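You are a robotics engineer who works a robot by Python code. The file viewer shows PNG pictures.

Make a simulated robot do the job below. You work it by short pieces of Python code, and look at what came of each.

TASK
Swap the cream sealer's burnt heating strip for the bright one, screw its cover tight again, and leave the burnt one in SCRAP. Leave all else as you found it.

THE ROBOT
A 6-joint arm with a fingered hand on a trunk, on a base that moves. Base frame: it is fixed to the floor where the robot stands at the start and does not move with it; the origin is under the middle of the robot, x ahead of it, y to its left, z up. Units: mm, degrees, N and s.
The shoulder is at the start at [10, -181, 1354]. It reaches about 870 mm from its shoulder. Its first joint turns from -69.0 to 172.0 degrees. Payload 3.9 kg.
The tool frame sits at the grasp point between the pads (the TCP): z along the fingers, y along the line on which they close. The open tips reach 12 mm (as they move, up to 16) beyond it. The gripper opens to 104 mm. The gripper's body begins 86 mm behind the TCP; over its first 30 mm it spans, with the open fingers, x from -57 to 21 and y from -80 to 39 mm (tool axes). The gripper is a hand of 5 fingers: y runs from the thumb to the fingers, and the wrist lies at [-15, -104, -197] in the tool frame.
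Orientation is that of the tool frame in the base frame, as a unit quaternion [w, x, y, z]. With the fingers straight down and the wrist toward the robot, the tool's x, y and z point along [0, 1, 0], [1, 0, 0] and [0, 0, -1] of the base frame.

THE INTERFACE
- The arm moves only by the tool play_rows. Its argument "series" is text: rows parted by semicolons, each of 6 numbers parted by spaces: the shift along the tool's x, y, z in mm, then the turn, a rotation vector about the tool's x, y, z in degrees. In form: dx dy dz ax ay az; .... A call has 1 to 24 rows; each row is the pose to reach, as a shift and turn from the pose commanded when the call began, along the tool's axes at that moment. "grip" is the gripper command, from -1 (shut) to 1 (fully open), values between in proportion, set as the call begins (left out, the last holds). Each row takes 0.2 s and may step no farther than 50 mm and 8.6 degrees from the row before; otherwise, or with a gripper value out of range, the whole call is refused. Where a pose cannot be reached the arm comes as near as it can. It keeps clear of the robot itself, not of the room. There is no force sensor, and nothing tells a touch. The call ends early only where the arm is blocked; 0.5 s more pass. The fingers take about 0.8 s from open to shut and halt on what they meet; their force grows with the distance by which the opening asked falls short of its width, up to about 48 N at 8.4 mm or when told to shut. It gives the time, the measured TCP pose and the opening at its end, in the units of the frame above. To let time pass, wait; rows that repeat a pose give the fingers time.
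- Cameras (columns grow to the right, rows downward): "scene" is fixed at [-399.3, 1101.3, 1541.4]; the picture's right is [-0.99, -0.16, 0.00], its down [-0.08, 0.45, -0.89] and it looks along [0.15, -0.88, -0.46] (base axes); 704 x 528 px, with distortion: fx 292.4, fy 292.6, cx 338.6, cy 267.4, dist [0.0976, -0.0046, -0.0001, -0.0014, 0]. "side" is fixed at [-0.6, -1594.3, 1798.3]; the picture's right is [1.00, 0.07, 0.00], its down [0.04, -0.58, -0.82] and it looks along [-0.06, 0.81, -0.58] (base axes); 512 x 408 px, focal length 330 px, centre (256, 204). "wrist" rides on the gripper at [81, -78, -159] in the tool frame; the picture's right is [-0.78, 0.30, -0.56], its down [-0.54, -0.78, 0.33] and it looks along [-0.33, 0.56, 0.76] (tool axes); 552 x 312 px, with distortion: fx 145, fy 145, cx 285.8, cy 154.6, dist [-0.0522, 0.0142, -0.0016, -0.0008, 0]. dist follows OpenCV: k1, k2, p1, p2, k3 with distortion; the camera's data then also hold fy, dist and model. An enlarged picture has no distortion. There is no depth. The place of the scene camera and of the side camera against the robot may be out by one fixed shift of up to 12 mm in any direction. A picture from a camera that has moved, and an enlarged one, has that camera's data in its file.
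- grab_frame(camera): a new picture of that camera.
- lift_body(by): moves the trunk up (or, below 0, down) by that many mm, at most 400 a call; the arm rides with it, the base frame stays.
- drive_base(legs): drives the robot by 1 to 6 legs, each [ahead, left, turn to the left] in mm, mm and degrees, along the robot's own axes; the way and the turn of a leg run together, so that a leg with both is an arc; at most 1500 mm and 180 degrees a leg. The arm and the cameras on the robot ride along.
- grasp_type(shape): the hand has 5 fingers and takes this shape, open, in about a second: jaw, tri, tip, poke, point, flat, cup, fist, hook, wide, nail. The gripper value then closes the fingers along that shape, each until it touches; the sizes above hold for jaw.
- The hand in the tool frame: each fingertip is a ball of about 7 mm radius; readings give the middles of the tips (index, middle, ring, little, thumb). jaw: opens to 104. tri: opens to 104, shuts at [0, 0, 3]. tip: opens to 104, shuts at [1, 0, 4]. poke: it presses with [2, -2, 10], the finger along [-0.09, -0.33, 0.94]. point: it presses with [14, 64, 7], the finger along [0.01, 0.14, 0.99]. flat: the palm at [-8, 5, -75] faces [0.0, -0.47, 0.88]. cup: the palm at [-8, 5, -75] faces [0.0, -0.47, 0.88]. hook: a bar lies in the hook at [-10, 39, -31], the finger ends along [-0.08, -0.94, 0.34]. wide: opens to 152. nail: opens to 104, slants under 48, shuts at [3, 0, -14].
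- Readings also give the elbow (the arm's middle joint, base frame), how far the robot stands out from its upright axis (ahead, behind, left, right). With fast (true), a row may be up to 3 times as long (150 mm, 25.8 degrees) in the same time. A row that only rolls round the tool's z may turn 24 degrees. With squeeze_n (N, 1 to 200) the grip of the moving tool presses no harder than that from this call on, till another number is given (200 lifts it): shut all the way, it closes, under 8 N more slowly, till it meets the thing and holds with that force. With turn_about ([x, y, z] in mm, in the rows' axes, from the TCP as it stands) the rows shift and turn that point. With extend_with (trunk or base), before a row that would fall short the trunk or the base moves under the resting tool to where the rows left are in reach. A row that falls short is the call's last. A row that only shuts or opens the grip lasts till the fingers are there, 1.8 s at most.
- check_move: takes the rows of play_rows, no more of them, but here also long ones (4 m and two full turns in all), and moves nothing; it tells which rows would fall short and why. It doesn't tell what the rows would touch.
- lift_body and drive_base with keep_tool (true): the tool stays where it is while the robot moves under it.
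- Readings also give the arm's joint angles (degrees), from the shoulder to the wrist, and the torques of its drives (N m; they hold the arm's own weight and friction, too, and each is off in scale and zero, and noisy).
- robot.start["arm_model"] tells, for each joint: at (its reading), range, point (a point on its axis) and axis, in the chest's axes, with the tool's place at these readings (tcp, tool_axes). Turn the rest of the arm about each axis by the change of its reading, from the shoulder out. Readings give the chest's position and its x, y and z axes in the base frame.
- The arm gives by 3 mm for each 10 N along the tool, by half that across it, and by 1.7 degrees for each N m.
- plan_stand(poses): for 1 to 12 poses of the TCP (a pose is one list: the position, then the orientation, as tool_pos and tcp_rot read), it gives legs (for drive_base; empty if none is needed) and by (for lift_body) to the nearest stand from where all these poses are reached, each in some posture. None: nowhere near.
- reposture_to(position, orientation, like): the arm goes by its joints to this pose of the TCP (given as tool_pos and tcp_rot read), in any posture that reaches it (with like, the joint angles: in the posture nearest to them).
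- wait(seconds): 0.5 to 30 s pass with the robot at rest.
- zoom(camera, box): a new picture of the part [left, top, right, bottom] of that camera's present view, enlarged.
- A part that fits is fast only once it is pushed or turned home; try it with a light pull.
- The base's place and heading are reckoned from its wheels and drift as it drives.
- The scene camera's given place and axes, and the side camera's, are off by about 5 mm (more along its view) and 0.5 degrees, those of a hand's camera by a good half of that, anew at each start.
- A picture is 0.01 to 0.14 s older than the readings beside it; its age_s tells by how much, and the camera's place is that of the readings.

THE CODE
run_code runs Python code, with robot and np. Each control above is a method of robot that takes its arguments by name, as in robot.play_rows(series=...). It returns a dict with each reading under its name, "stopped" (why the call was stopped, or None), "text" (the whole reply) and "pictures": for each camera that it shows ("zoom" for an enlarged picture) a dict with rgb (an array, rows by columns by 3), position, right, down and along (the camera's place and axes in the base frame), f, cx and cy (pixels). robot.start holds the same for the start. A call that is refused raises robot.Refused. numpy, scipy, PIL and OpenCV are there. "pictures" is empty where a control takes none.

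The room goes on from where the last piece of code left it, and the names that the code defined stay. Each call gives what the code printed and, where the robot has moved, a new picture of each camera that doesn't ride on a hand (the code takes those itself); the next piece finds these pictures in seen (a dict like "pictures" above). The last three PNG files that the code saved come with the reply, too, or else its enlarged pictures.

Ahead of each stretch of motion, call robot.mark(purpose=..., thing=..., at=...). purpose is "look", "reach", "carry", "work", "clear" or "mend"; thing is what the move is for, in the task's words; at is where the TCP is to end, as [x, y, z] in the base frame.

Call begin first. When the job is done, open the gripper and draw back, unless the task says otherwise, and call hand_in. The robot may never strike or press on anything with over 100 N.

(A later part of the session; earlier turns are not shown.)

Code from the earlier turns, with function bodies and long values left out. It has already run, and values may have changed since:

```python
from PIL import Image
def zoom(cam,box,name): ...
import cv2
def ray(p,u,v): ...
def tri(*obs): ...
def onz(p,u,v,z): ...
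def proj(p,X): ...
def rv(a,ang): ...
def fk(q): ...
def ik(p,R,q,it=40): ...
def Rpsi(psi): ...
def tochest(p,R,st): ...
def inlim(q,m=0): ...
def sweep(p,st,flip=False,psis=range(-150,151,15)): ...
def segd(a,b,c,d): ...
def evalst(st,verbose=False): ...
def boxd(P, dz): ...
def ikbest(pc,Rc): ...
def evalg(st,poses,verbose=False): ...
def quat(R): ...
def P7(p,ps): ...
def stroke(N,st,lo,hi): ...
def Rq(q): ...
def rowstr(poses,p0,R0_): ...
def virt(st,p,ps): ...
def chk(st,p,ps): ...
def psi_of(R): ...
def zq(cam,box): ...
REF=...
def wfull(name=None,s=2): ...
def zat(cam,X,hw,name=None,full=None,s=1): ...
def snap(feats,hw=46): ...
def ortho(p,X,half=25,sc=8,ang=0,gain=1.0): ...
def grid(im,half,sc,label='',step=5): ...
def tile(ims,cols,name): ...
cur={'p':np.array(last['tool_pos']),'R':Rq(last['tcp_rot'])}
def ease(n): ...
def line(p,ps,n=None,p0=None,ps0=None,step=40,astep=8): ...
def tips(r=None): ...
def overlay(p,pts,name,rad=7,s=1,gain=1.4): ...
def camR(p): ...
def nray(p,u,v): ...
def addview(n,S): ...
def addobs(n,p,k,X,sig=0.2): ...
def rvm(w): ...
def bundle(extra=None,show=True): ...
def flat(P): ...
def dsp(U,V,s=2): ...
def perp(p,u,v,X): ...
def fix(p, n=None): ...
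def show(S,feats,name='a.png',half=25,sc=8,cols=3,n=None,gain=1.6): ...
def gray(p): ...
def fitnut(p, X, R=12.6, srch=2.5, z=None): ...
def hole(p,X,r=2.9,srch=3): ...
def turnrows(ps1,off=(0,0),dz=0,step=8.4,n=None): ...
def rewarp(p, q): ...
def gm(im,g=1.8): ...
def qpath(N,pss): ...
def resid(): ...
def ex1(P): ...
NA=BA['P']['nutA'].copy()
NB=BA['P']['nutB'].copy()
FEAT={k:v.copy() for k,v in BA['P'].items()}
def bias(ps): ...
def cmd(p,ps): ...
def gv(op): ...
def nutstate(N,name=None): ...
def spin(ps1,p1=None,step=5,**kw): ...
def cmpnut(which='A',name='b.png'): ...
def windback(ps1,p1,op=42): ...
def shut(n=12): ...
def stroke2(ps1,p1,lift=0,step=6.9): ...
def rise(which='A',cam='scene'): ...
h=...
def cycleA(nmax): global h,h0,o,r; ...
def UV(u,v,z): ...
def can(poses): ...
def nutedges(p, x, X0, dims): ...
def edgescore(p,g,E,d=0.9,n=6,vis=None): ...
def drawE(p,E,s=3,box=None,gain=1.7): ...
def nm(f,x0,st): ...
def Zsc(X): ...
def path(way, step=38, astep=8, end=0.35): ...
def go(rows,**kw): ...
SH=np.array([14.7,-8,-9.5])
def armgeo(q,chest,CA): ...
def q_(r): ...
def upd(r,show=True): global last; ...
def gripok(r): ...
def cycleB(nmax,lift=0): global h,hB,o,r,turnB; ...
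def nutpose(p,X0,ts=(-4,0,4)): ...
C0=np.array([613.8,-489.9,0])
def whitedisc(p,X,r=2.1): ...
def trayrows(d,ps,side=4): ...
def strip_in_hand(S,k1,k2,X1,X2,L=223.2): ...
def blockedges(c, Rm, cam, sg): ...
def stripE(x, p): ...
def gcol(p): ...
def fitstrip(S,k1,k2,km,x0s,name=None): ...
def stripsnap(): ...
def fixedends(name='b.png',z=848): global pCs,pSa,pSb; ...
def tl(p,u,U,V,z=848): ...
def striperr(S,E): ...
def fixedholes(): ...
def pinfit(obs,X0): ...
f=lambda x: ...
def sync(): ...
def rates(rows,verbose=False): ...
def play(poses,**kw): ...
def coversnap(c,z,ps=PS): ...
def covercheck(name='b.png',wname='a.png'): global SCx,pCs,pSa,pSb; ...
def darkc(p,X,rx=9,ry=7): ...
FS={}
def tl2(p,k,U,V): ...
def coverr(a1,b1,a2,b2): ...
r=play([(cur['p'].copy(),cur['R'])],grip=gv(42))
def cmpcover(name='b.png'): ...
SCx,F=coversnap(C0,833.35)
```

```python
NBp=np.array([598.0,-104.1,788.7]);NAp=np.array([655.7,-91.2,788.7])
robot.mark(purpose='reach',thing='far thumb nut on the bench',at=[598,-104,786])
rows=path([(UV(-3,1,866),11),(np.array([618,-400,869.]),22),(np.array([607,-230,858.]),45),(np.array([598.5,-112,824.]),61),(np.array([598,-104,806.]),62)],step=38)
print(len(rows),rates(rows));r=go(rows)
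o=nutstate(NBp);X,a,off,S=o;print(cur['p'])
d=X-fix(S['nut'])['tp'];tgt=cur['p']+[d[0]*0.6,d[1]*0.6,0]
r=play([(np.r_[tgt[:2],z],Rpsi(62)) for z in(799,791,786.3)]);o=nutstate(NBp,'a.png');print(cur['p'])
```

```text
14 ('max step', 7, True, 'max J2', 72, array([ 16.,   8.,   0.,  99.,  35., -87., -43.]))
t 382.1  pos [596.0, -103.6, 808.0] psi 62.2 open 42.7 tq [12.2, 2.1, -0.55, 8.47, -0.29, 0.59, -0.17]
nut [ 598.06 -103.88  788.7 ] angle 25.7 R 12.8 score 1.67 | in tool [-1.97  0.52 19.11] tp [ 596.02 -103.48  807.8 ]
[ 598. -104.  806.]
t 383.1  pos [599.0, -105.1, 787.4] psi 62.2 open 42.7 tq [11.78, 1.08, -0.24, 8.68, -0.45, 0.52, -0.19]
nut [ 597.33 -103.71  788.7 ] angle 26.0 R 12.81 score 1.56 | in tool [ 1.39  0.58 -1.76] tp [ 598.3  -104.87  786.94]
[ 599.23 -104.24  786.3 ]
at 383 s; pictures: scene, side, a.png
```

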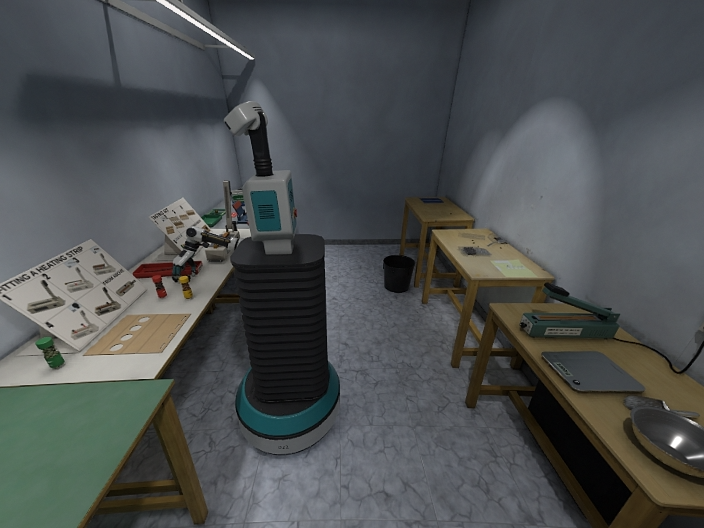

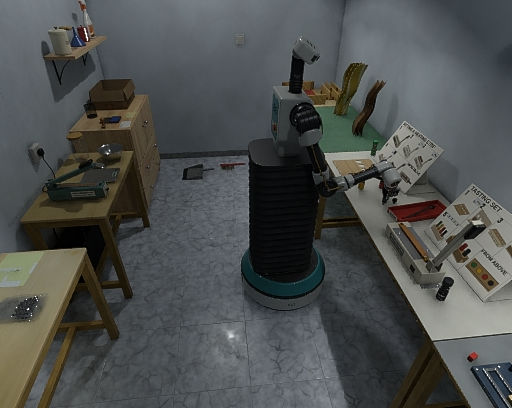

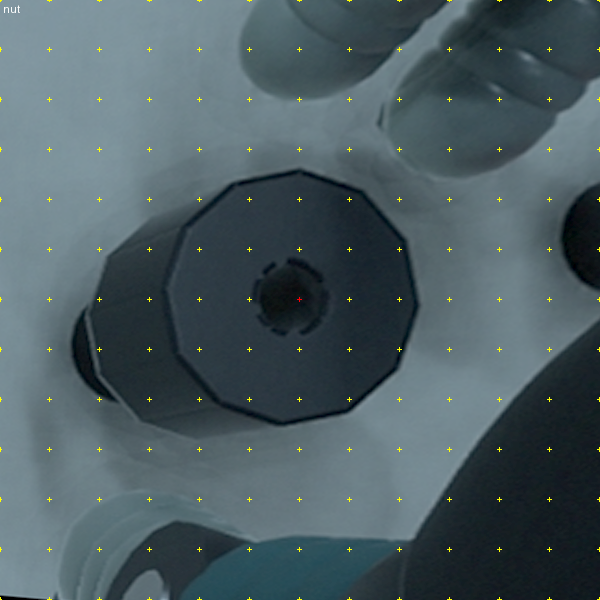

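```python
r=play([(cur['p']+[-0.7,0.8,-0.6],cur['R'])]);o=nutstate(NBp)
r=shut(12)
robot.mark(purpose='carry',thing='far thumb nut, onto its stud',at=[657,-543,864])
p0=cur['p'].copy();r=play([(p0+[0,0,z],cur['R']) for z in(3,10,20,30)])
SP=snap({'nut':cur['p']});p=fix(SP['nut']);top,bot,im=nutpose(p,p['tp']+[0,0,2.8],ts=(-3,0,3));tile([im],1,'a.png')
```

```text
t 383.5  pos [597.1, -104.3, 785.7] psi 62.2 open 42.7 tq [12.06, 1.43, -0.47, 8.55, -0.44, 0.45, -0.18]
nut [ 596.92 -103.69  788.7 ] angle 26.1 R 12.78 score 1.57 | in tool [-0.03  0.14 -2.79] tp [ 596.83 -103.79  785.91]
t 385.5  pos [597.1, -104.4, 785.8] psi 62.2 open 17.7 tq [12.39, 1.87, -0.7, 8.67, -0.37, 0.58, -0.16]
   tips [[9.3, 14.4, 4.2], [-9.9, 14.8, 4.3], [0.6, -18.6, 3.6]]
t 386.7  pos [597.7, -105.1, 816.0] psi 62.2 open 17.6 tq [13.0, 1.93, -0.57, 8.38, -0.34, 0.47, -0.15]
top [ 598.38 -105.12  818.45] tilt [0.7  1.58] bottom [ 597.6  -104.77  790.06] score -1.4 | tool: top [-0.82  0.36 -2.25] bottom [ 0.09  0.2  26.14]
at 387 s; pictures: scene, side, a.png
```

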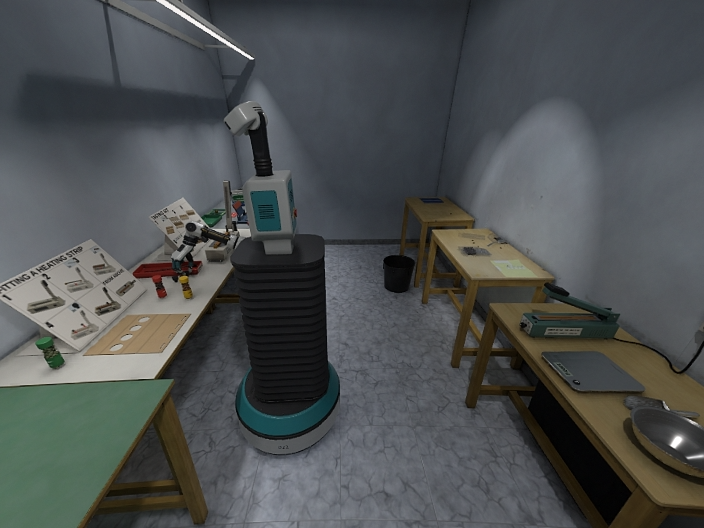

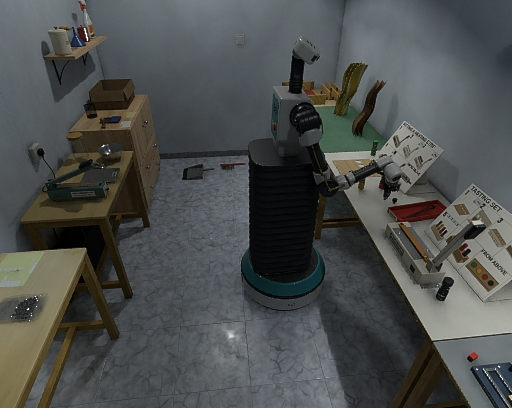

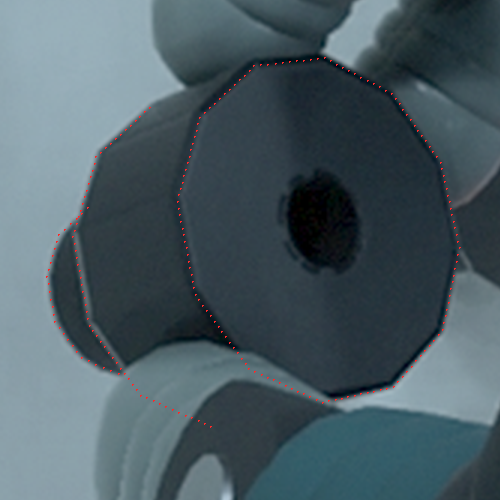

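```python
SB0=np.array([656.6,-543.7,846.]);FEAT['studB']=SB0
rows=path([(np.array([606,-170,865.]),58),(np.array([632,-330,888.]),42),(np.array([653,-490,890.]),28),(np.array([656.6,-541,885.]),25),(np.array([656.6,-543.5,878.]),25)],step=36)
print(len(rows),rates(rows));r=go(rows)
def nutover(k,name='b.png'):
    global pCs,pSs
    Sx=snap({'nut':cur['p']+[0,0,-8],'stud':FEAT['stud'+k]});p=fix(Sx['nut']);top,bot,im=nutpose(p,p['tp']+[0,0,2.5],ts=(-3,0,3))
    X=FEAT['stud'+k]+[0,0,10];pCs=zat('scene',X-SH,7);pSs=zat('side',X-SH,8);ims=[]
    for q in(pCs,pSs):
        a,b=proj(q,X-SH).astype(int);ims.append(cv2.resize(gm(q['rgb'],1.9)[b-75:b+75,a-55:a+55],None,fx=4,fy=4,interpolation=cv2.INTER_CUBIC))
    ims.append(grid(ortho(fix(Sx['stud']),FEAT['stud'+k],20,12,gain=1.8),20,12))
    tile(ims+[im],4,name);print('tp',p['tp'],'cmd',cur['p']);return top,bot,Sx
top,bot,Sx=nutover('B')
```

```text
16 ('max step', 8, True, 'max J2', 60, array([ 27.,  57.,   0.,  56.,  75., -67., -45.]))
t 391.0  pos [656.4, -541.6, 878.1] psi 24.9 open 16.8 tq [10.71, 15.83, -0.33, 6.02, -0.39, 0.66, -0.21]
top [ 656.34 -542.12  880.66] tilt [0.22 0.69] bottom [ 656.   -542.01  852.26] score -1.47 | tool: top [-0.57  0.22 -2.17] bottom [-0.15 -0.1  26.22]
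tp [ 655.91 -541.7   878.49] cmd [ 656.6 -543.5  878. ]
at 391 s; pictures: scene, side, b.png
```

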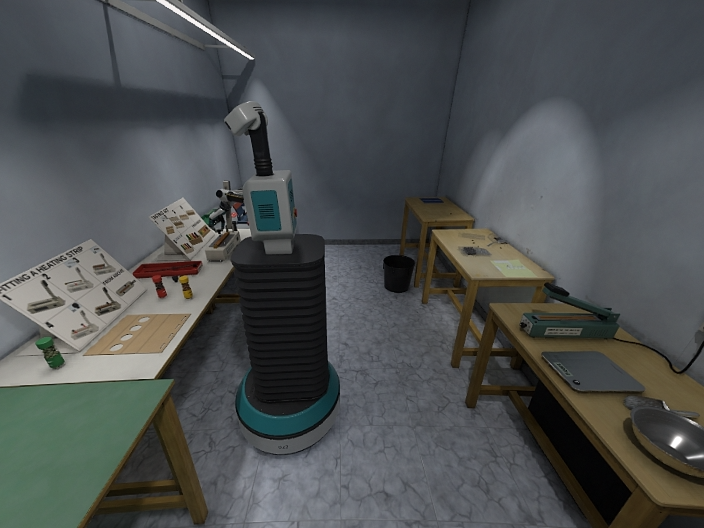

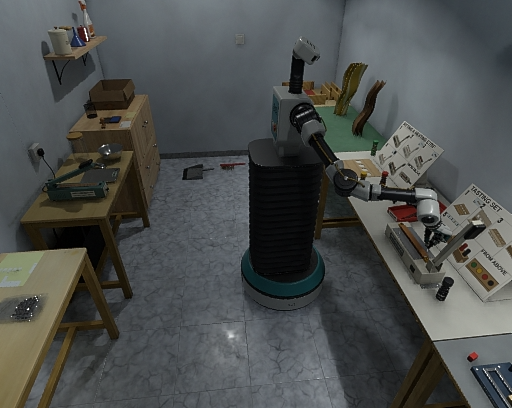

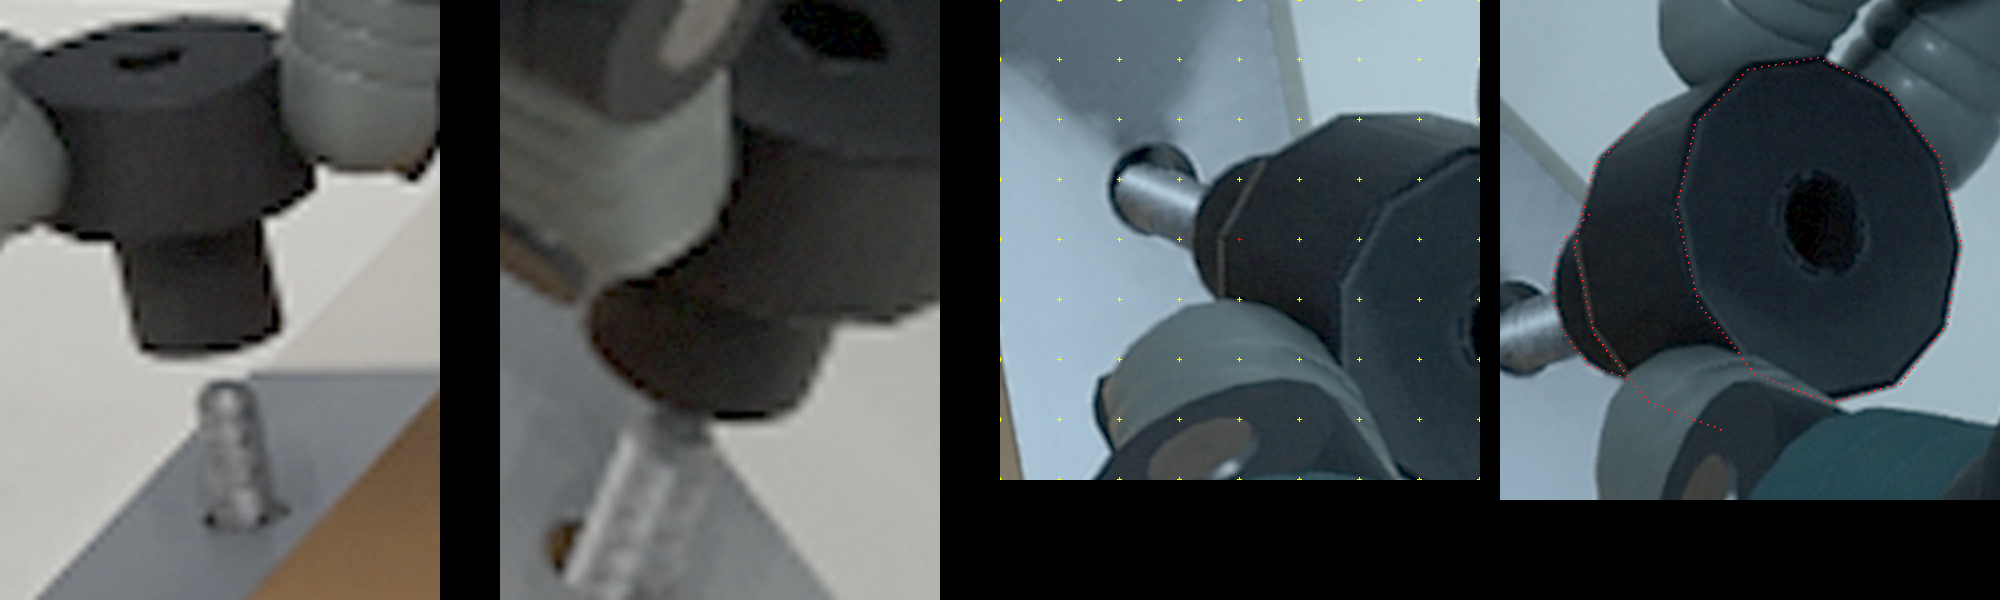

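```python
def nutfixed(k,top):
    X=top-SH+(FS[k]-((NA if k=='A' else NB)-SH));pc=zat('scene',X,7);ps=zat('side',X,8)
    s1=pc['f']/REF['scene']['f'];s2=ps['f']/REF['side']['f']
    o1=darkc(pc,X,int(12*s1),int(6*s1));o2=darkc(ps,X,int(11*s2),int(8*s2));t=tri(o1,o2);d=t[0]-FS[k];print('bore top minus seated:',d,t[1]);return d
d=nutfixed('B',top);print('foot',d+(bot-top)*[1,1,0])
p=fix(Sx['stud']);print('plate hole in this picture',onz(p,*proj(p,FEAT['studB']+[(1153-1240)/12,(240-187)/12,0]),833.35))
```

```text
bore top minus seated: [ 0.02  1.17 18.52] [1.2, 1.2]
foot [-0.32  1.28 18.52]
plate hole in this picture [ 655.88 -541.93  833.35]
at 391 s; pictures: 943_zoom.png, 945_zoom.png
```

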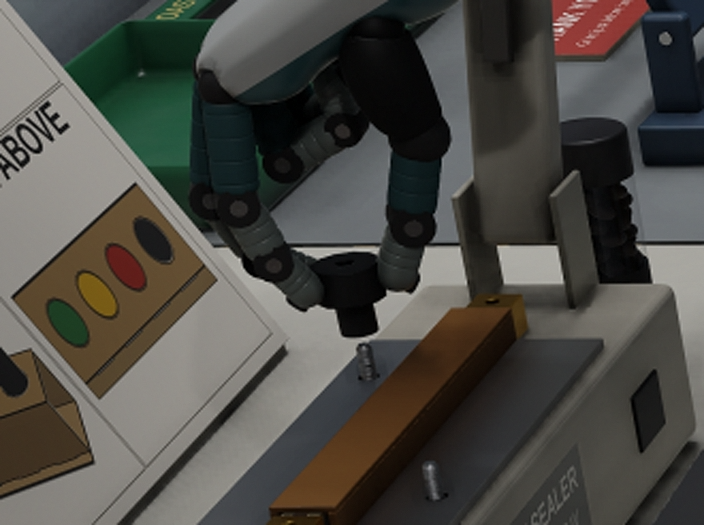

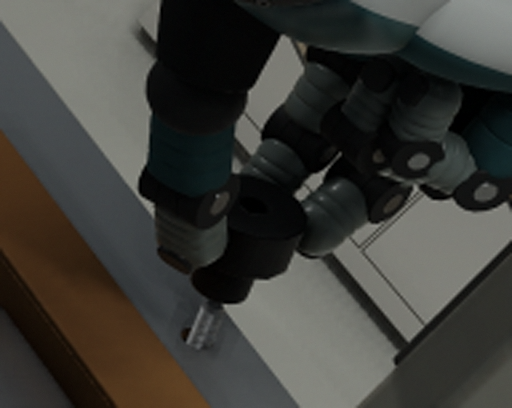

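```python
r=play([(np.array([656.8,-543.8,z]),Rpsi(25)) for z in(876,874.2)])
top,bot,Sx=nutover('B');d=nutfixed('B',top);print('foot',d+(bot-top)*[1,1,0])
Image.open('b.png').save('a.png')
```

```text
t 391.8  pos [657.8, -544.9, 873.8] psi 25.2 open 16.7 tq [10.43, 15.69, -0.46, 5.74, -0.39, 0.53, -0.23]
top [ 657.03 -544.88  876.55] tilt [0.19 0.23] bottom [ 656.91 -544.78  848.15] score -1.48 | tool: top [-0.34  0.02 -2.42] bottom [-0.08 -0.1  25.98]
tp [ 656.87 -544.59  874.13] cmd [ 656.8 -543.8  874.2]
bore top minus seated: [ 0.08 -0.48 14.84] [1.3, 1.3]
foot [-0.03 -0.39 14.84]
at 392 s; pictures: scene, side, b.png, a.png
```

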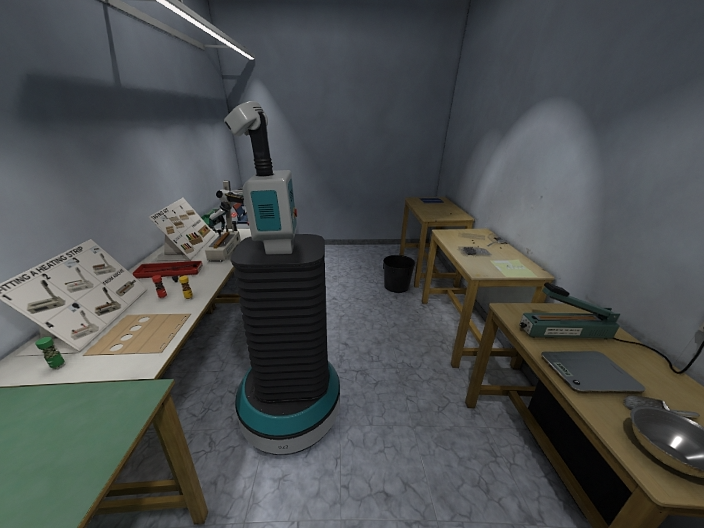

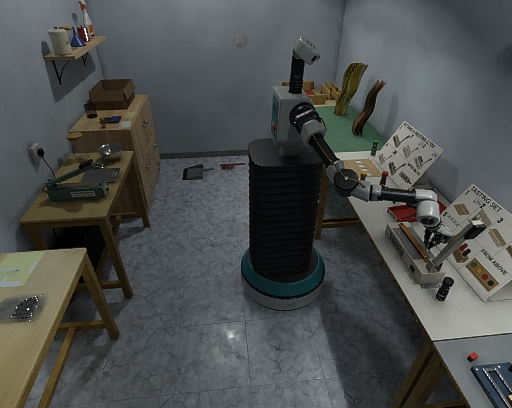

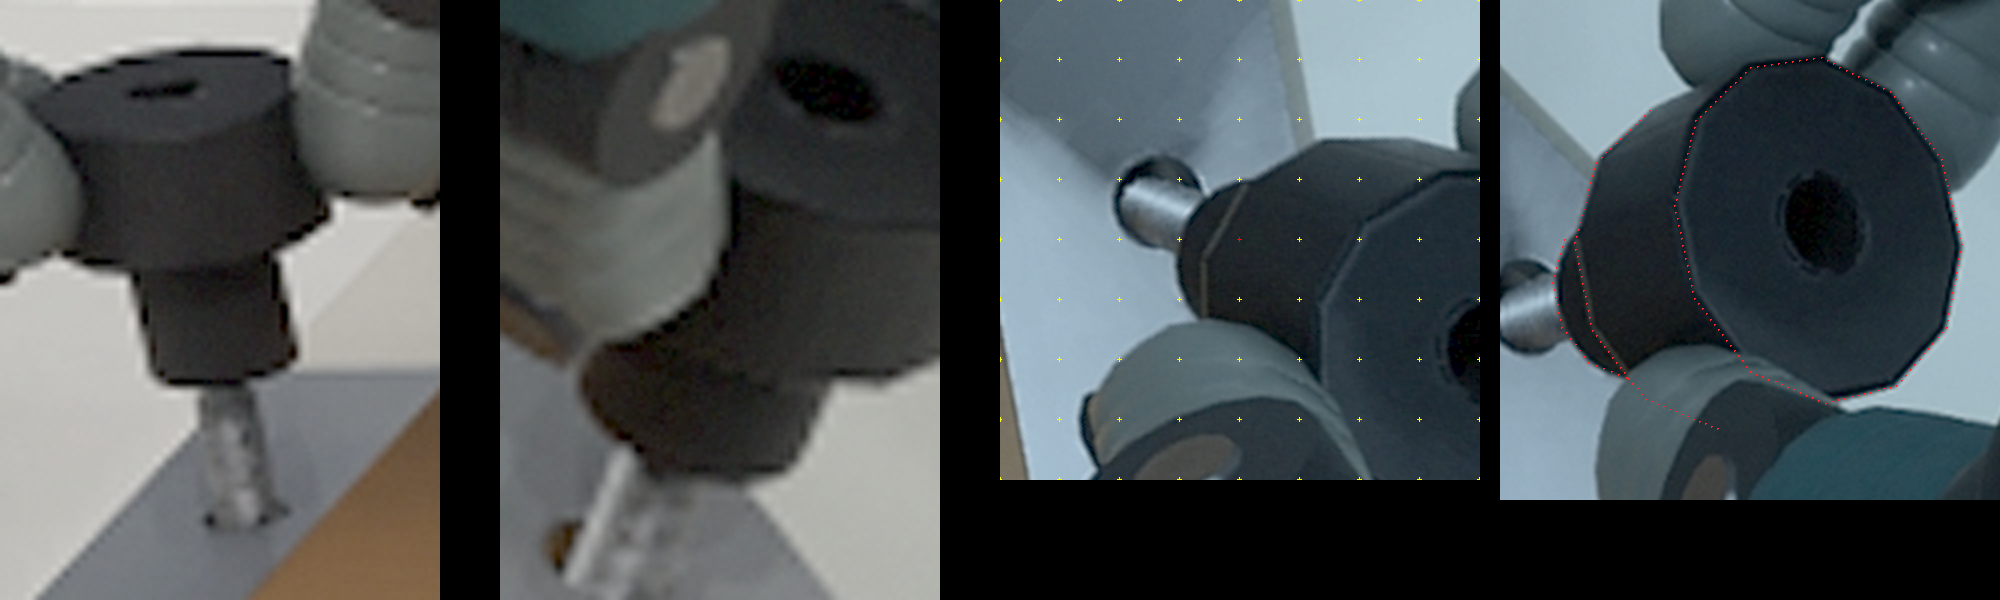

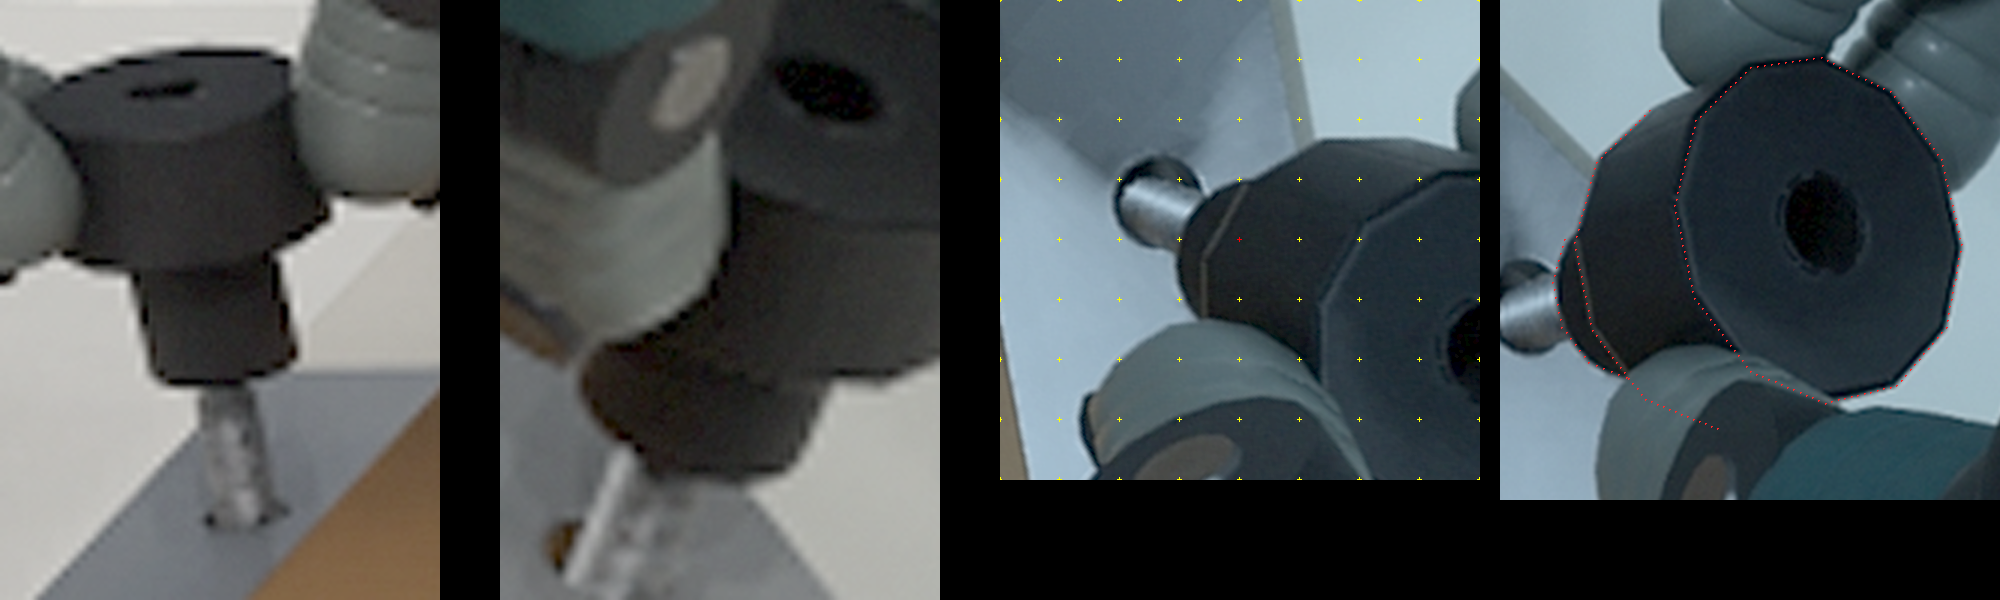

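```python
r=play([(np.array([656.7,-543.5,z]),Rpsi(25)) for z in(872.5,870.3,867.5,864.7,862.6)]);print(r['fingertips'])
top,bot,Sx=nutover('B');d=nutfixed('B',top);print('foot',d+(bot-top)*[1,1,0])
```

```text
t 393.1  pos [657.3, -544.1, 864.0] psi 25.2 open 16.9 tq [10.26, 13.48, -0.3, 5.75, -0.43, 0.37, -0.2]
[[9.2, 13.8, 3.8], [-9.6, 13.2, 3.7], [-24.4, -4.6, -65.8], [-36.9, -6.2, -70.9], [1.6, -18.2, 3.1]]
top [ 656.51 -544.09  866.54] tilt [ 1.18 -0.63] bottom [ 656.82 -543.51  838.14] score -1.3 | tool: top [-0.38 -0.29 -2.5 ] bottom [ 0.15  0.14 25.89]
tp [ 656.62 -543.63  864.03] cmd [ 656.7 -543.5  862.6]
bore top minus seated: [0.29 0.56 3.68] [1.5, 1.5]
foot [0.61 1.15 3.68]
at 393 s; pictures: scene, side, b.png
```

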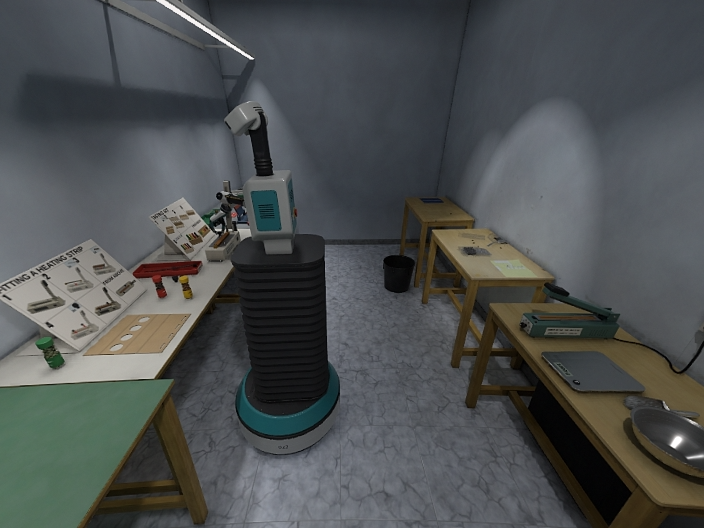

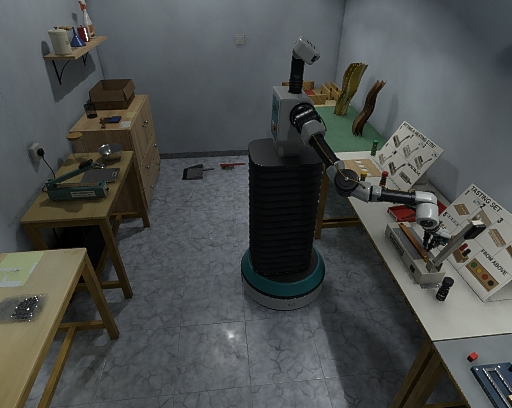

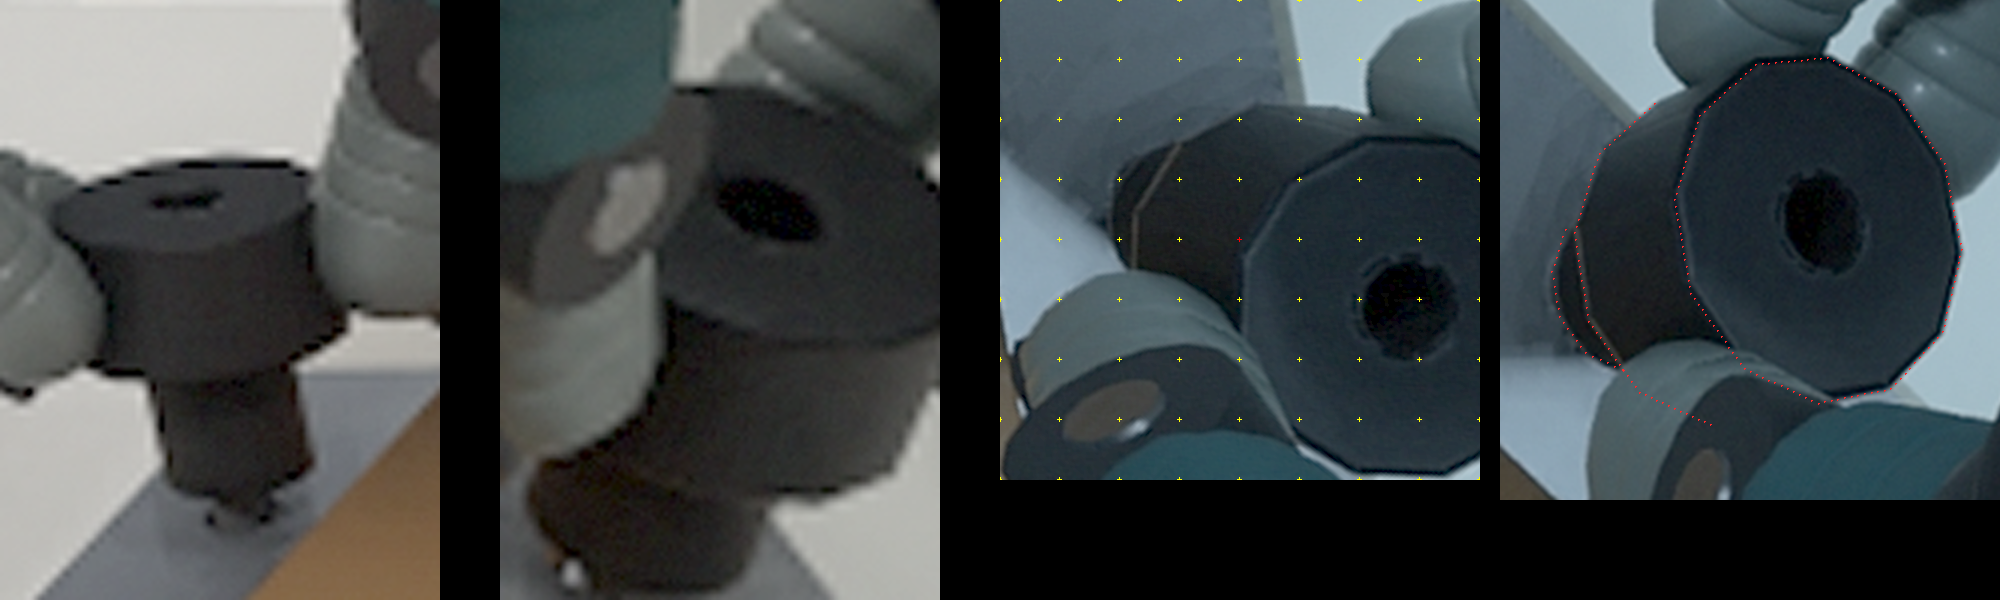

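```python
robot.mark(purpose='work',thing='screw the far thumb nut down',at=[656.6,-543.7,860])
o=nutstate(NB+[0,0,4.2]);a0=o[1];print(rise('B'))
r=stroke2(-102,[656.5,-543.8,862.6],step=6);o=nutstate(NB+[0,0,3.9],'a.png');print(rise('B'),(o[1]-a0+15)%30-15);cmpnut('B')
```

```text
nut [ 656.85 -543.85  866.01] angle 11.4 R 12.98 score 1.57 | in tool [-0.31  0.13 -1.98] tp [ 656.62 -543.63  864.03]
(np.float64(3.93), np.float64(-2.4), 0.99)
t 398.0  pos [657.5, -544.3, 863.5] psi -101.8 open 16.9 tq [15.06, 6.74, -0.41, 6.43, -1.16, -0.29, -0.16]
   tips [[8.9, 15.8, 4.3], [-9.4, 14.8, 4.3], [0.9, -17.8, 3.5]]
nut [ 656.26 -544.72  865.71] angle 8.9 R 12.76 score 1.24 | in tool [-0.64  0.97 -2.01] tp [ 657.08 -543.9   863.7 ]
(np.float64(3.93), np.float64(1.2), 0.89) -2.5
at 398 s; pictures: scene, side, a.png, b.png
```

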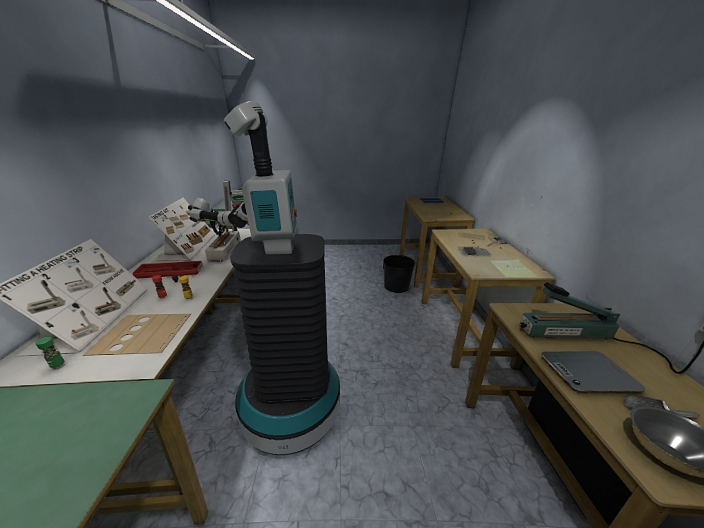

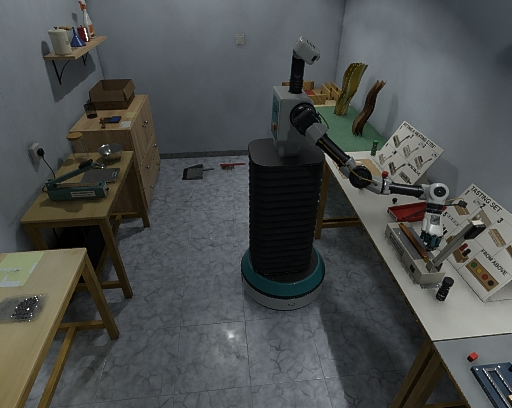

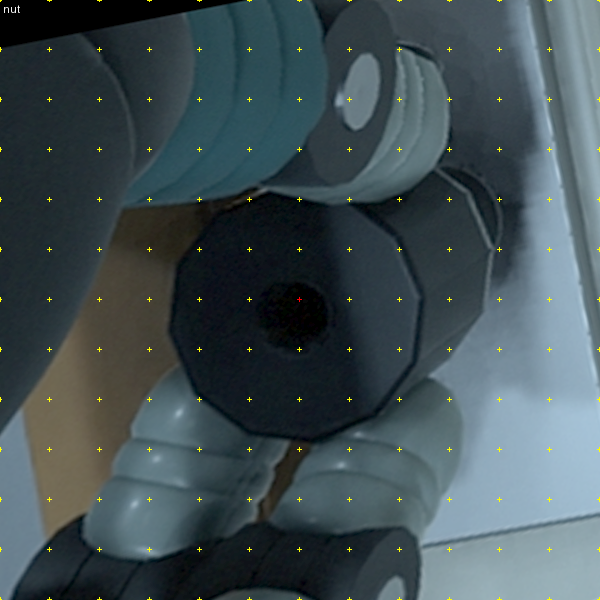

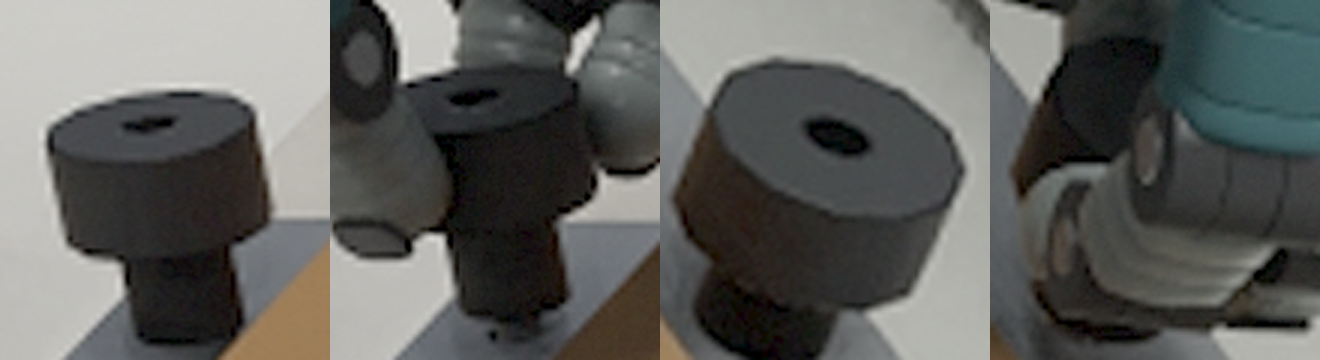

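```python
remB=4.1*360-122
def screwB(nmax,sq=12):
    global remB,r,o,h
    for k in range(nmax):
        hB=max(0,remB/360)
        r=windback(25,[657.3,-543.6,859.7+hB]);o=nutstate(NB+[0,0,hB]);a0=o[1];h=rise('B');print('rise',h,'expected %.2f'%hB)
        if np.abs(o[2][:2]).max()>2.3 or abs(h[0]-hB)>0.6:print('check');return
        r=shut(sq)
        r=stroke2(-102,[656.4,-543.9,859.7+hB-0.9],step=6);o=nutstate(NB+[0,0,hB-.33],'a.png');da=(o[1]-a0+15)%30-15
        remB-=120-da;print('turned',120-da,'left',remB)
        if not gripok(r):print('grip');return
screwB(2);cmpnut('B')
```

```text
t 403.1  pos [658.8, -543.5, 864.2] psi 25.1 open 41.8 tq [11.41, 14.65, -0.32, 6.22, -0.53, 0.5, -0.17]
nut [ 656.7  -544.09  865.58] angle 8.1 R 12.98 score 1.91 | in tool [-0.03 -1.76 -1.81] tp [ 658.27 -543.32  863.77]
rise (np.float64(3.52), np.float64(-2.4), 0.98) expected 3.76
t 404.4  pos [659.3, -542.1, 864.3] psi 25.1 open 17.8 tq [10.73, 15.11, -0.12, 5.26, -0.86, 0.05, -0.14]
   tips [[8.7, 13.4, 3.4], [-8.8, 13.2, 4.7], [0.9, -22.4, 2.9]]
t 409.4  pos [656.0, -544.6, 864.0] psi -102.2 open 14.4 tq [14.22, 5.71, -0.38, 6.09, -0.73, -0.47, -0.16]
   tips [[11.1, 12.1, 4.9], [-9.1, 13.7, 3.8], [1.0, -19.2, 3.1]]
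nut [ 655.48 -543.61  865.25] angle 5.1 R 12.82 score 1.22 | in tool [-0.25 -0.65 -1.16] tp [ 655.59 -544.31  864.09]
turned 123.0 left 1230.9999999999998
t 414.4  pos [657.2, -544.3, 862.9] psi 24.9 open 42.7 tq [10.62, 14.7, -0.43, 6.18, -0.57, 0.52, -0.17]
nut [ 656.91 -544.75  865.23] angle 4.7 R 12.79 score 1.87 | in tool [-0.92 -0.69 -2.54] tp [ 657.14 -543.62  862.7 ]
rise (np.float64(3.16), np.float64(-2.4), 0.98) expected 3.42
t 416.7  pos [657.2, -544.3, 862.6] psi 24.9 open 16.6 tq [11.12, 16.5, -0.75, 5.53, -0.69, 0.52, -0.22]
   tips [[7.1, 14.0, 3.7], [-9.0, 14.1, 3.6], [0.0, -18.5, 2.6]]
t 421.7  pos [657.5, -545.6, 862.0] psi -102.1 open 16.6 tq [15.84, 8.42, -0.81, 7.13, -1.69, -0.92, -0.31]
   tips [[9.5, 14.5, 4.1], [-9.4, 14.3, 2.7], [0.0, -18.5, 2.6]]
nut [ 656.19 -544.18  864.9 ] angle 1.2 R 12.68 score 1.19 | in tool [-0.6  -0.5  -2.48] tp [ 656.67 -544.8   862.42]
turned 123.5 left 1107.4999999999998
at 422 s; pictures: scene, side, a.png, b.png
```

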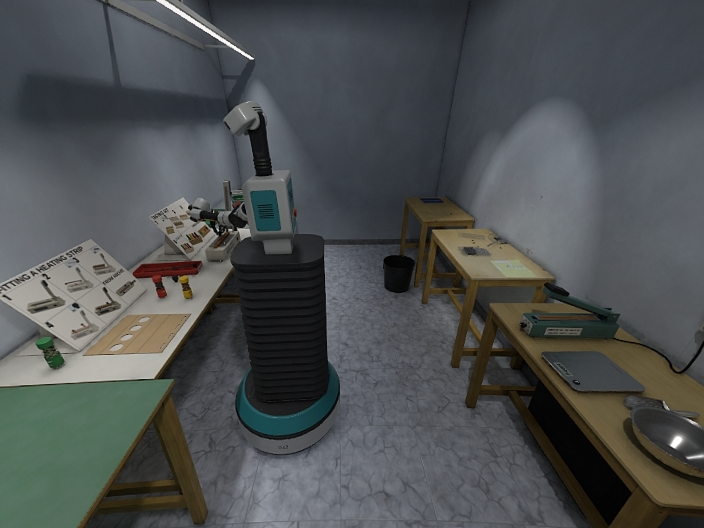

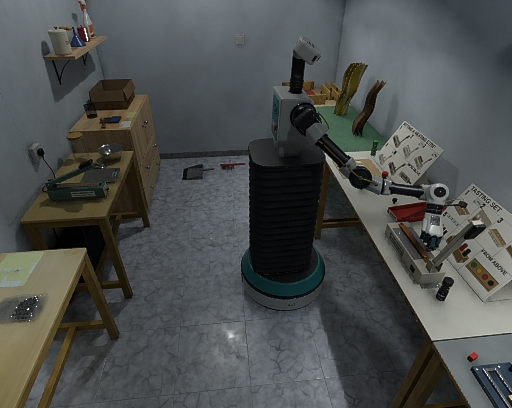

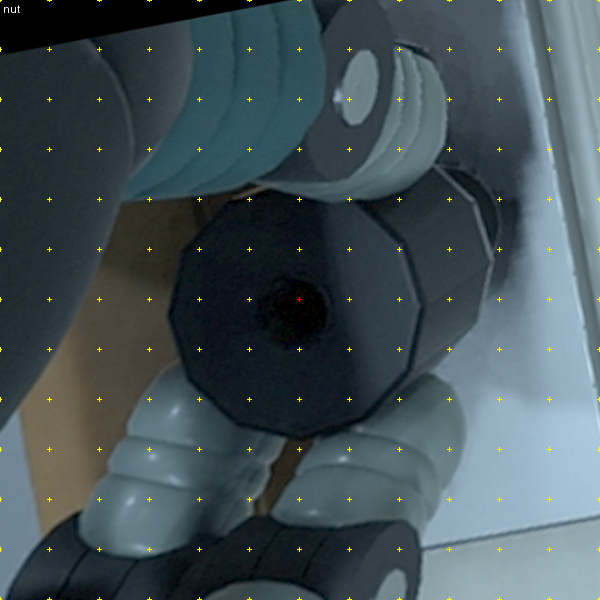

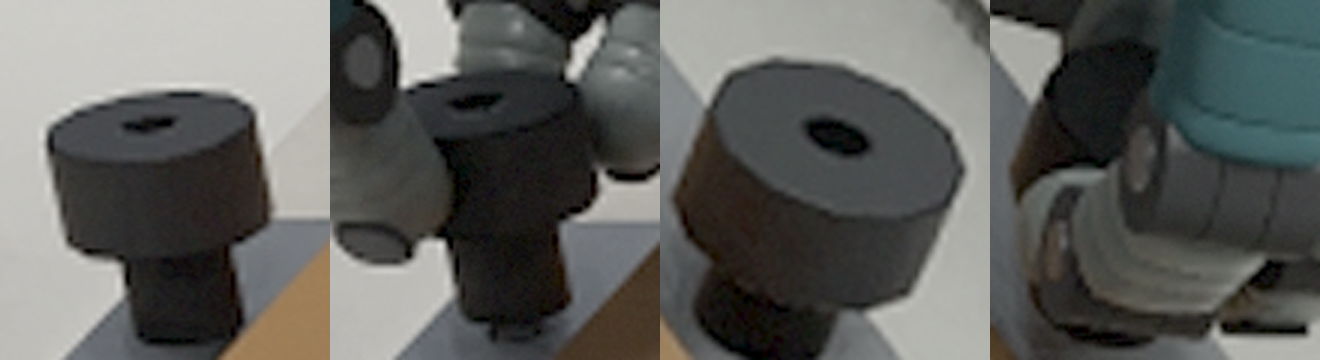

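```python
remB=1072
def screwB(nmax,sq=12):
    global remB,r,o,h
    for k in range(nmax):
        hB=max(0,remB/360)
        r=windback(25,[656.9,-544.0,859.6+hB]);o=nutstate(NB+[0,0,hB]);a0=o[1];h=rise('B');print('rise',h,'expected %.2f'%hB)
        if np.abs(o[2][:2]).max()>2.3 or abs(h[0]-hB)>0.6:print('check');return
        r=shut(sq)
        r=stroke2(-102,[656.3,-543.8,859.6+hB-0.4],step=6);o=nutstate(NB+[0,0,hB-.33],'a.png');da=(o[1]-a0+15)%30-15
        remB-=120-da;print('turned',120-da,'left',remB)
        if not gripok(r) or abs(da+3)>6:print('grip');return
screwB(8);cmpnut('B')
```

```text
t 426.7  pos [656.9, -544.1, 862.2] psi 25.0 open 43.6 tq [11.28, 15.23, -0.36, 5.65, -0.38, 0.61, -0.2]
nut [ 656.63 -543.87  864.79] angle 2.0 R 12.77 score 1.93 | in tool [-0.26  0.07 -2.18] tp [ 656.46 -543.66  862.61]
rise (np.float64(3.0), np.float64(-0.7), 0.99) expected 2.98
t 428.2  pos [657.2, -544.6, 861.9] psi 24.7 open 20.2 tq [10.42, 14.98, -0.7, 5.92, -0.46, 0.61, -0.22]
   tips [[9.2, 15.6, 4.5], [-8.5, 15.1, 4.7], [-0.2, -18.3, 3.2]]
t 433.4  pos [656.5, -543.4, 861.7] psi -102.1 open 19.0 tq [16.66, 8.41, -0.19, 8.31, -1.72, 0.17, -0.14]
   tips [[9.2, 15.6, 4.5], [-9.1, 14.4, 3.3], [-0.4, -18.4, 2.5]]
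nut [ 656.71 -543.2   864.46] angle 0.2 R 12.71 score 1.22 | in tool [ 0.56  0.23 -2.73] tp [ 656.21 -542.86  861.74]
turned 121.8 left 950.2
t 438.3  pos [657.4, -542.6, 863.4] psi 25.1 open 43.6 tq [10.62, 15.4, -0.23, 5.88, -0.47, 0.63, -0.09]
nut [ 657.04 -543.67  864.45] angle 0.2 R 12.74 score 1.88 | in tool [-0.99  0.04 -1.13] tp [ 656.58 -542.78  863.33]
rise (np.float64(2.59), np.float64(-1.4), 0.98) expected 2.64
t 440.3  pos [657.4, -542.9, 863.7] psi 24.9 open 19.1 tq [10.23, 15.56, -0.46, 6.16, -0.53, 0.36, -0.16]
   tips [[9.1, 14.2, 4.1], [-8.7, 14.3, 3.3], [0.7, -19.0, 4.0]]
t 445.3  pos [655.9, -543.4, 861.7] psi -102.1 open 19.2 tq [14.89, 8.66, -0.76, 6.54, -1.55, -0.31, -0.16]
   tips [[7.6, 15.1, 4.6], [-8.7, 14.3, 3.3], [0.1, -18.0, 2.9]]
nut [ 655.59 -543.41  864.12] angle 28.8 R 12.73 score 1.23 | in tool [-0.05  0.19 -1.69] tp [ 655.68 -543.24  862.43]
turned 121.4 left 828.8000000000001
t 450.1  pos [656.7, -544.5, 861.9] psi 25.0 open 42.9 tq [11.27, 14.85, -0.64, 5.94, -0.42, 0.4, -0.16]
nut [ 657.02 -543.8   864.12] angle 29.4 R 12.69 score 1.9 | in tool [-0.05  0.68 -2.19] tp [ 656.37 -544.04  861.93]
rise (np.float64(2.23), np.float64(-0.6), 0.99) expected 2.30
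t 452.1  pos [657.2, -544.7, 861.8] psi 24.7 open 19.1 tq [10.69, 15.47, -0.65, 5.26, -0.82, 0.23, -0.22]
   tips [[9.5, 14.8, 4.0], [-8.9, 14.5, 3.9], [-0.5, -17.9, 3.2]]
t 457.1  pos [656.3, -544.8, 861.7] psi -101.9 open 17.9 tq [14.48, 8.46, -0.42, 6.61, -1.64, -0.44, -0.18]
   tips [[9.5, 14.8, 4.0], [-9.6, 13.4, 4.3], [0.9, -19.2, 3.2]]
nut [ 655.82 -544.07  863.79] angle 29.1 R 12.76 score 1.17 | in tool [ 0.19 -0.08 -1.64] tp [ 655.61 -544.1   862.15]
turned 120.3 left 708.5000000000001
t 461.9  pos [656.3, -545.1, 861.7] psi 25.0 open 41.6 tq [11.62, 14.32, -0.23, 5.44, -0.58, 0.41, -0.23]
nut [ 656.04 -544.32  863.78] angle 29.6 R 12.72 score 1.92 | in tool [ 0.96 -0.11 -1.88] tp [ 656.54 -545.14  861.9 ]
rise (np.float64(1.87), np.float64(-1.1), 0.98) expected 1.97
t 463.7  pos [656.9, -545.0, 861.1] psi 24.9 open 16.6 tq [10.49, 15.31, -0.24, 5.69, -0.59, 0.31, -0.21]
   tips [[9.7, 15.0, 4.3], [-9.0, 15.1, 4.4], [0.1, -19.1, 3.3]]
t 468.7  pos [656.9, -544.1, 861.1] psi -101.8 open 16.5 tq [15.82, 9.44, -0.32, 8.03, -1.86, -0.18, -0.1]
   tips [[8.0, 13.5, 4.0], [-9.1, 14.6, 3.5], [-1.0, -17.5, 2.8]]
nut [ 656.44 -543.97  863.45] angle 1.1 R 12.76 score 1.18 | in tool [-0.08 -0.01 -2.45] tp [ 656.51 -543.99  861.  ]
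turned 118.5 left 590.0000000000001
t 473.5  pos [656.7, -544.3, 861.3] psi 25.1 open 41.9 tq [11.37, 14.31, -0.55, 5.66, -0.55, 0.38, -0.2]
nut [ 655.94 -543.01  863.45] angle 0.0 R 12.99 score 1.9 | in tool [ 1.14 -0.34 -1.53] tp [ 656.73 -543.89  861.93]
rise (np.float64(1.46), np.float64(-2.2), 0.97) expected 1.64
t 475.3  pos [656.7, -544.1, 861.2] psi 24.7 open 16.4 tq [10.47, 15.98, -0.12, 5.43, -0.75, 0.21, -0.27]
   tips [[9.1, 14.3, 4.8], [-8.9, 14.5, 3.9], [-0.1, -19.5, 3.3]]
t 480.4  pos [655.2, -543.5, 861.4] psi -102.2 open 14.5 tq [14.04, 7.09, -0.43, 6.99, -1.14, -0.65, -0.26]
   tips [[9.9, 13.6, 4.3], [-8.9, 14.5, 3.9], [-0.1, -18.1, 2.7]]
nut [ 655.96 -543.3   863.12] angle 0.5 R 12.73 score 1.21 | in tool [ 0.85 -0.24 -1.43] tp [ 655.08 -543.36  861.7 ]
turned 119.5 left 470.5000000000001
t 485.2  pos [657.0, -544.3, 860.9] psi 24.7 open 41.2 tq [11.19, 14.57, -0.58, 5.78, -0.56, 0.44, -0.19]
nut [ 656.18 -543.71  863.12] angle 29.9 R 12.71 score 1.89 | in tool [ 0.76 -0.22 -2.15] tp [ 656.69 -544.29  860.97]
rise (np.float64(1.36), np.float64(0.2), 0.99) expected 1.31
t 486.9  pos [656.9, -544.0, 860.5] psi 24.7 open 17.0 tq [10.76, 15.95, -0.26, 5.41, -0.88, 0.35, -0.3]
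   tips [[9.4, 14.6, 4.5], [-9.3, 14.3, 3.8], [1.4, -19.1, 2.9]]
t 492.1  pos [655.5, -544.1, 860.6] psi -102.2 open 16.0 tq [15.62, 7.24, -0.46, 7.36, -1.22, -0.22, -0.17]
   tips [[9.4, 14.6, 4.5], [-8.0, 14.1, 4.9], [0.0, -19.5, 1.7]]
nut [ 655.5  -543.63  862.79] angle 1.2 R 12.78 score 1.19 | in tool [ 0.31 -0.21 -2.03] tp [ 655.15 -543.77  860.76]
turned 118.7 left 351.8000000000001
t 497.2  pos [658.0, -545.5, 860.5] psi 24.8 open 42.8 tq [10.85, 14.46, -0.52, 6.42, -0.54, 0.56, -0.12]
nut [ 657.44 -544.34  862.79] angle 0.9 R 12.74 score 1.91 | in tool [ 0.82  0.6  -1.99] tp [ 657.23 -545.33  860.8 ]
rise (np.float64(0.95), np.float64(-0.3), 0.98) expected 0.98
t 498.9  pos [656.9, -544.2, 860.9] psi 24.8 open 19.6 tq [11.97, 15.78, -0.37, 5.94, -0.55, 0.58, -0.27]
   tips [[8.3, 15.3, 4.7], [-8.8, 14.1, 4.3], [-0.3, -17.3, 3.0]]
t 504.1  pos [655.9, -544.4, 859.6] psi -101.9 open 17.3 tq [15.65, 10.14, -0.75, 7.25, -2.07, -0.28, -0.16]
   tips [[8.8, 13.4, 4.1], [-8.9, 14.4, 4.3], [-0.5, -18.7, 2.9]]
nut [ 656.54 -543.66  862.46] angle 29.2 R 12.69 score 1.19 | in tool [ 0.96 -0.59 -2.57] tp [ 655.47 -544.05  859.89]
turned 121.7 left 230.10000000000014
t 509.0  pos [656.1, -545.4, 858.3] psi 25.3 open 41.9 tq [11.34, 14.78, -0.68, 5.84, -0.42, 0.42, -0.17]
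nut [ 655.62 -543.88  862.45] angle 1.2 R 12.63 score 1.92 | in tool [ 1.09  0.25 -3.43] tp [ 655.85 -544.96  859.02]
rise (np.float64(0.59), np.float64(-0.4), 0.99) expected 0.64
t 510.8  pos [656.0, -545.6, 857.8] psi 25.2 open 18.8 tq [12.31, 15.77, -0.73, 5.89, -0.7, 0.75, -0.16]
   tips [[9.8, 15.6, 4.0], [-8.7, 14.4, 2.2], [1.5, -18.0, 3.4]]
t 515.8  pos [655.6, -544.1, 858.7] psi -101.8 open 18.0 tq [16.1, 10.58, -0.4, 7.34, -2.25, -0.37, -0.11]
   tips [[8.9, 15.8, 4.0], [-9.4, 15.3, 4.4], [-0.4, -18.0, 3.1]]
nut [ 656.31 -543.78  862.12] angle 0.5 R 12.71 score 1.21 | in tool [ 0.71 -0.08 -3.05] tp [ 655.61 -543.7   859.07]
turned 120.7 left 109.40000000000013
at 516 s; pictures: scene, side, a.png, b.png
```

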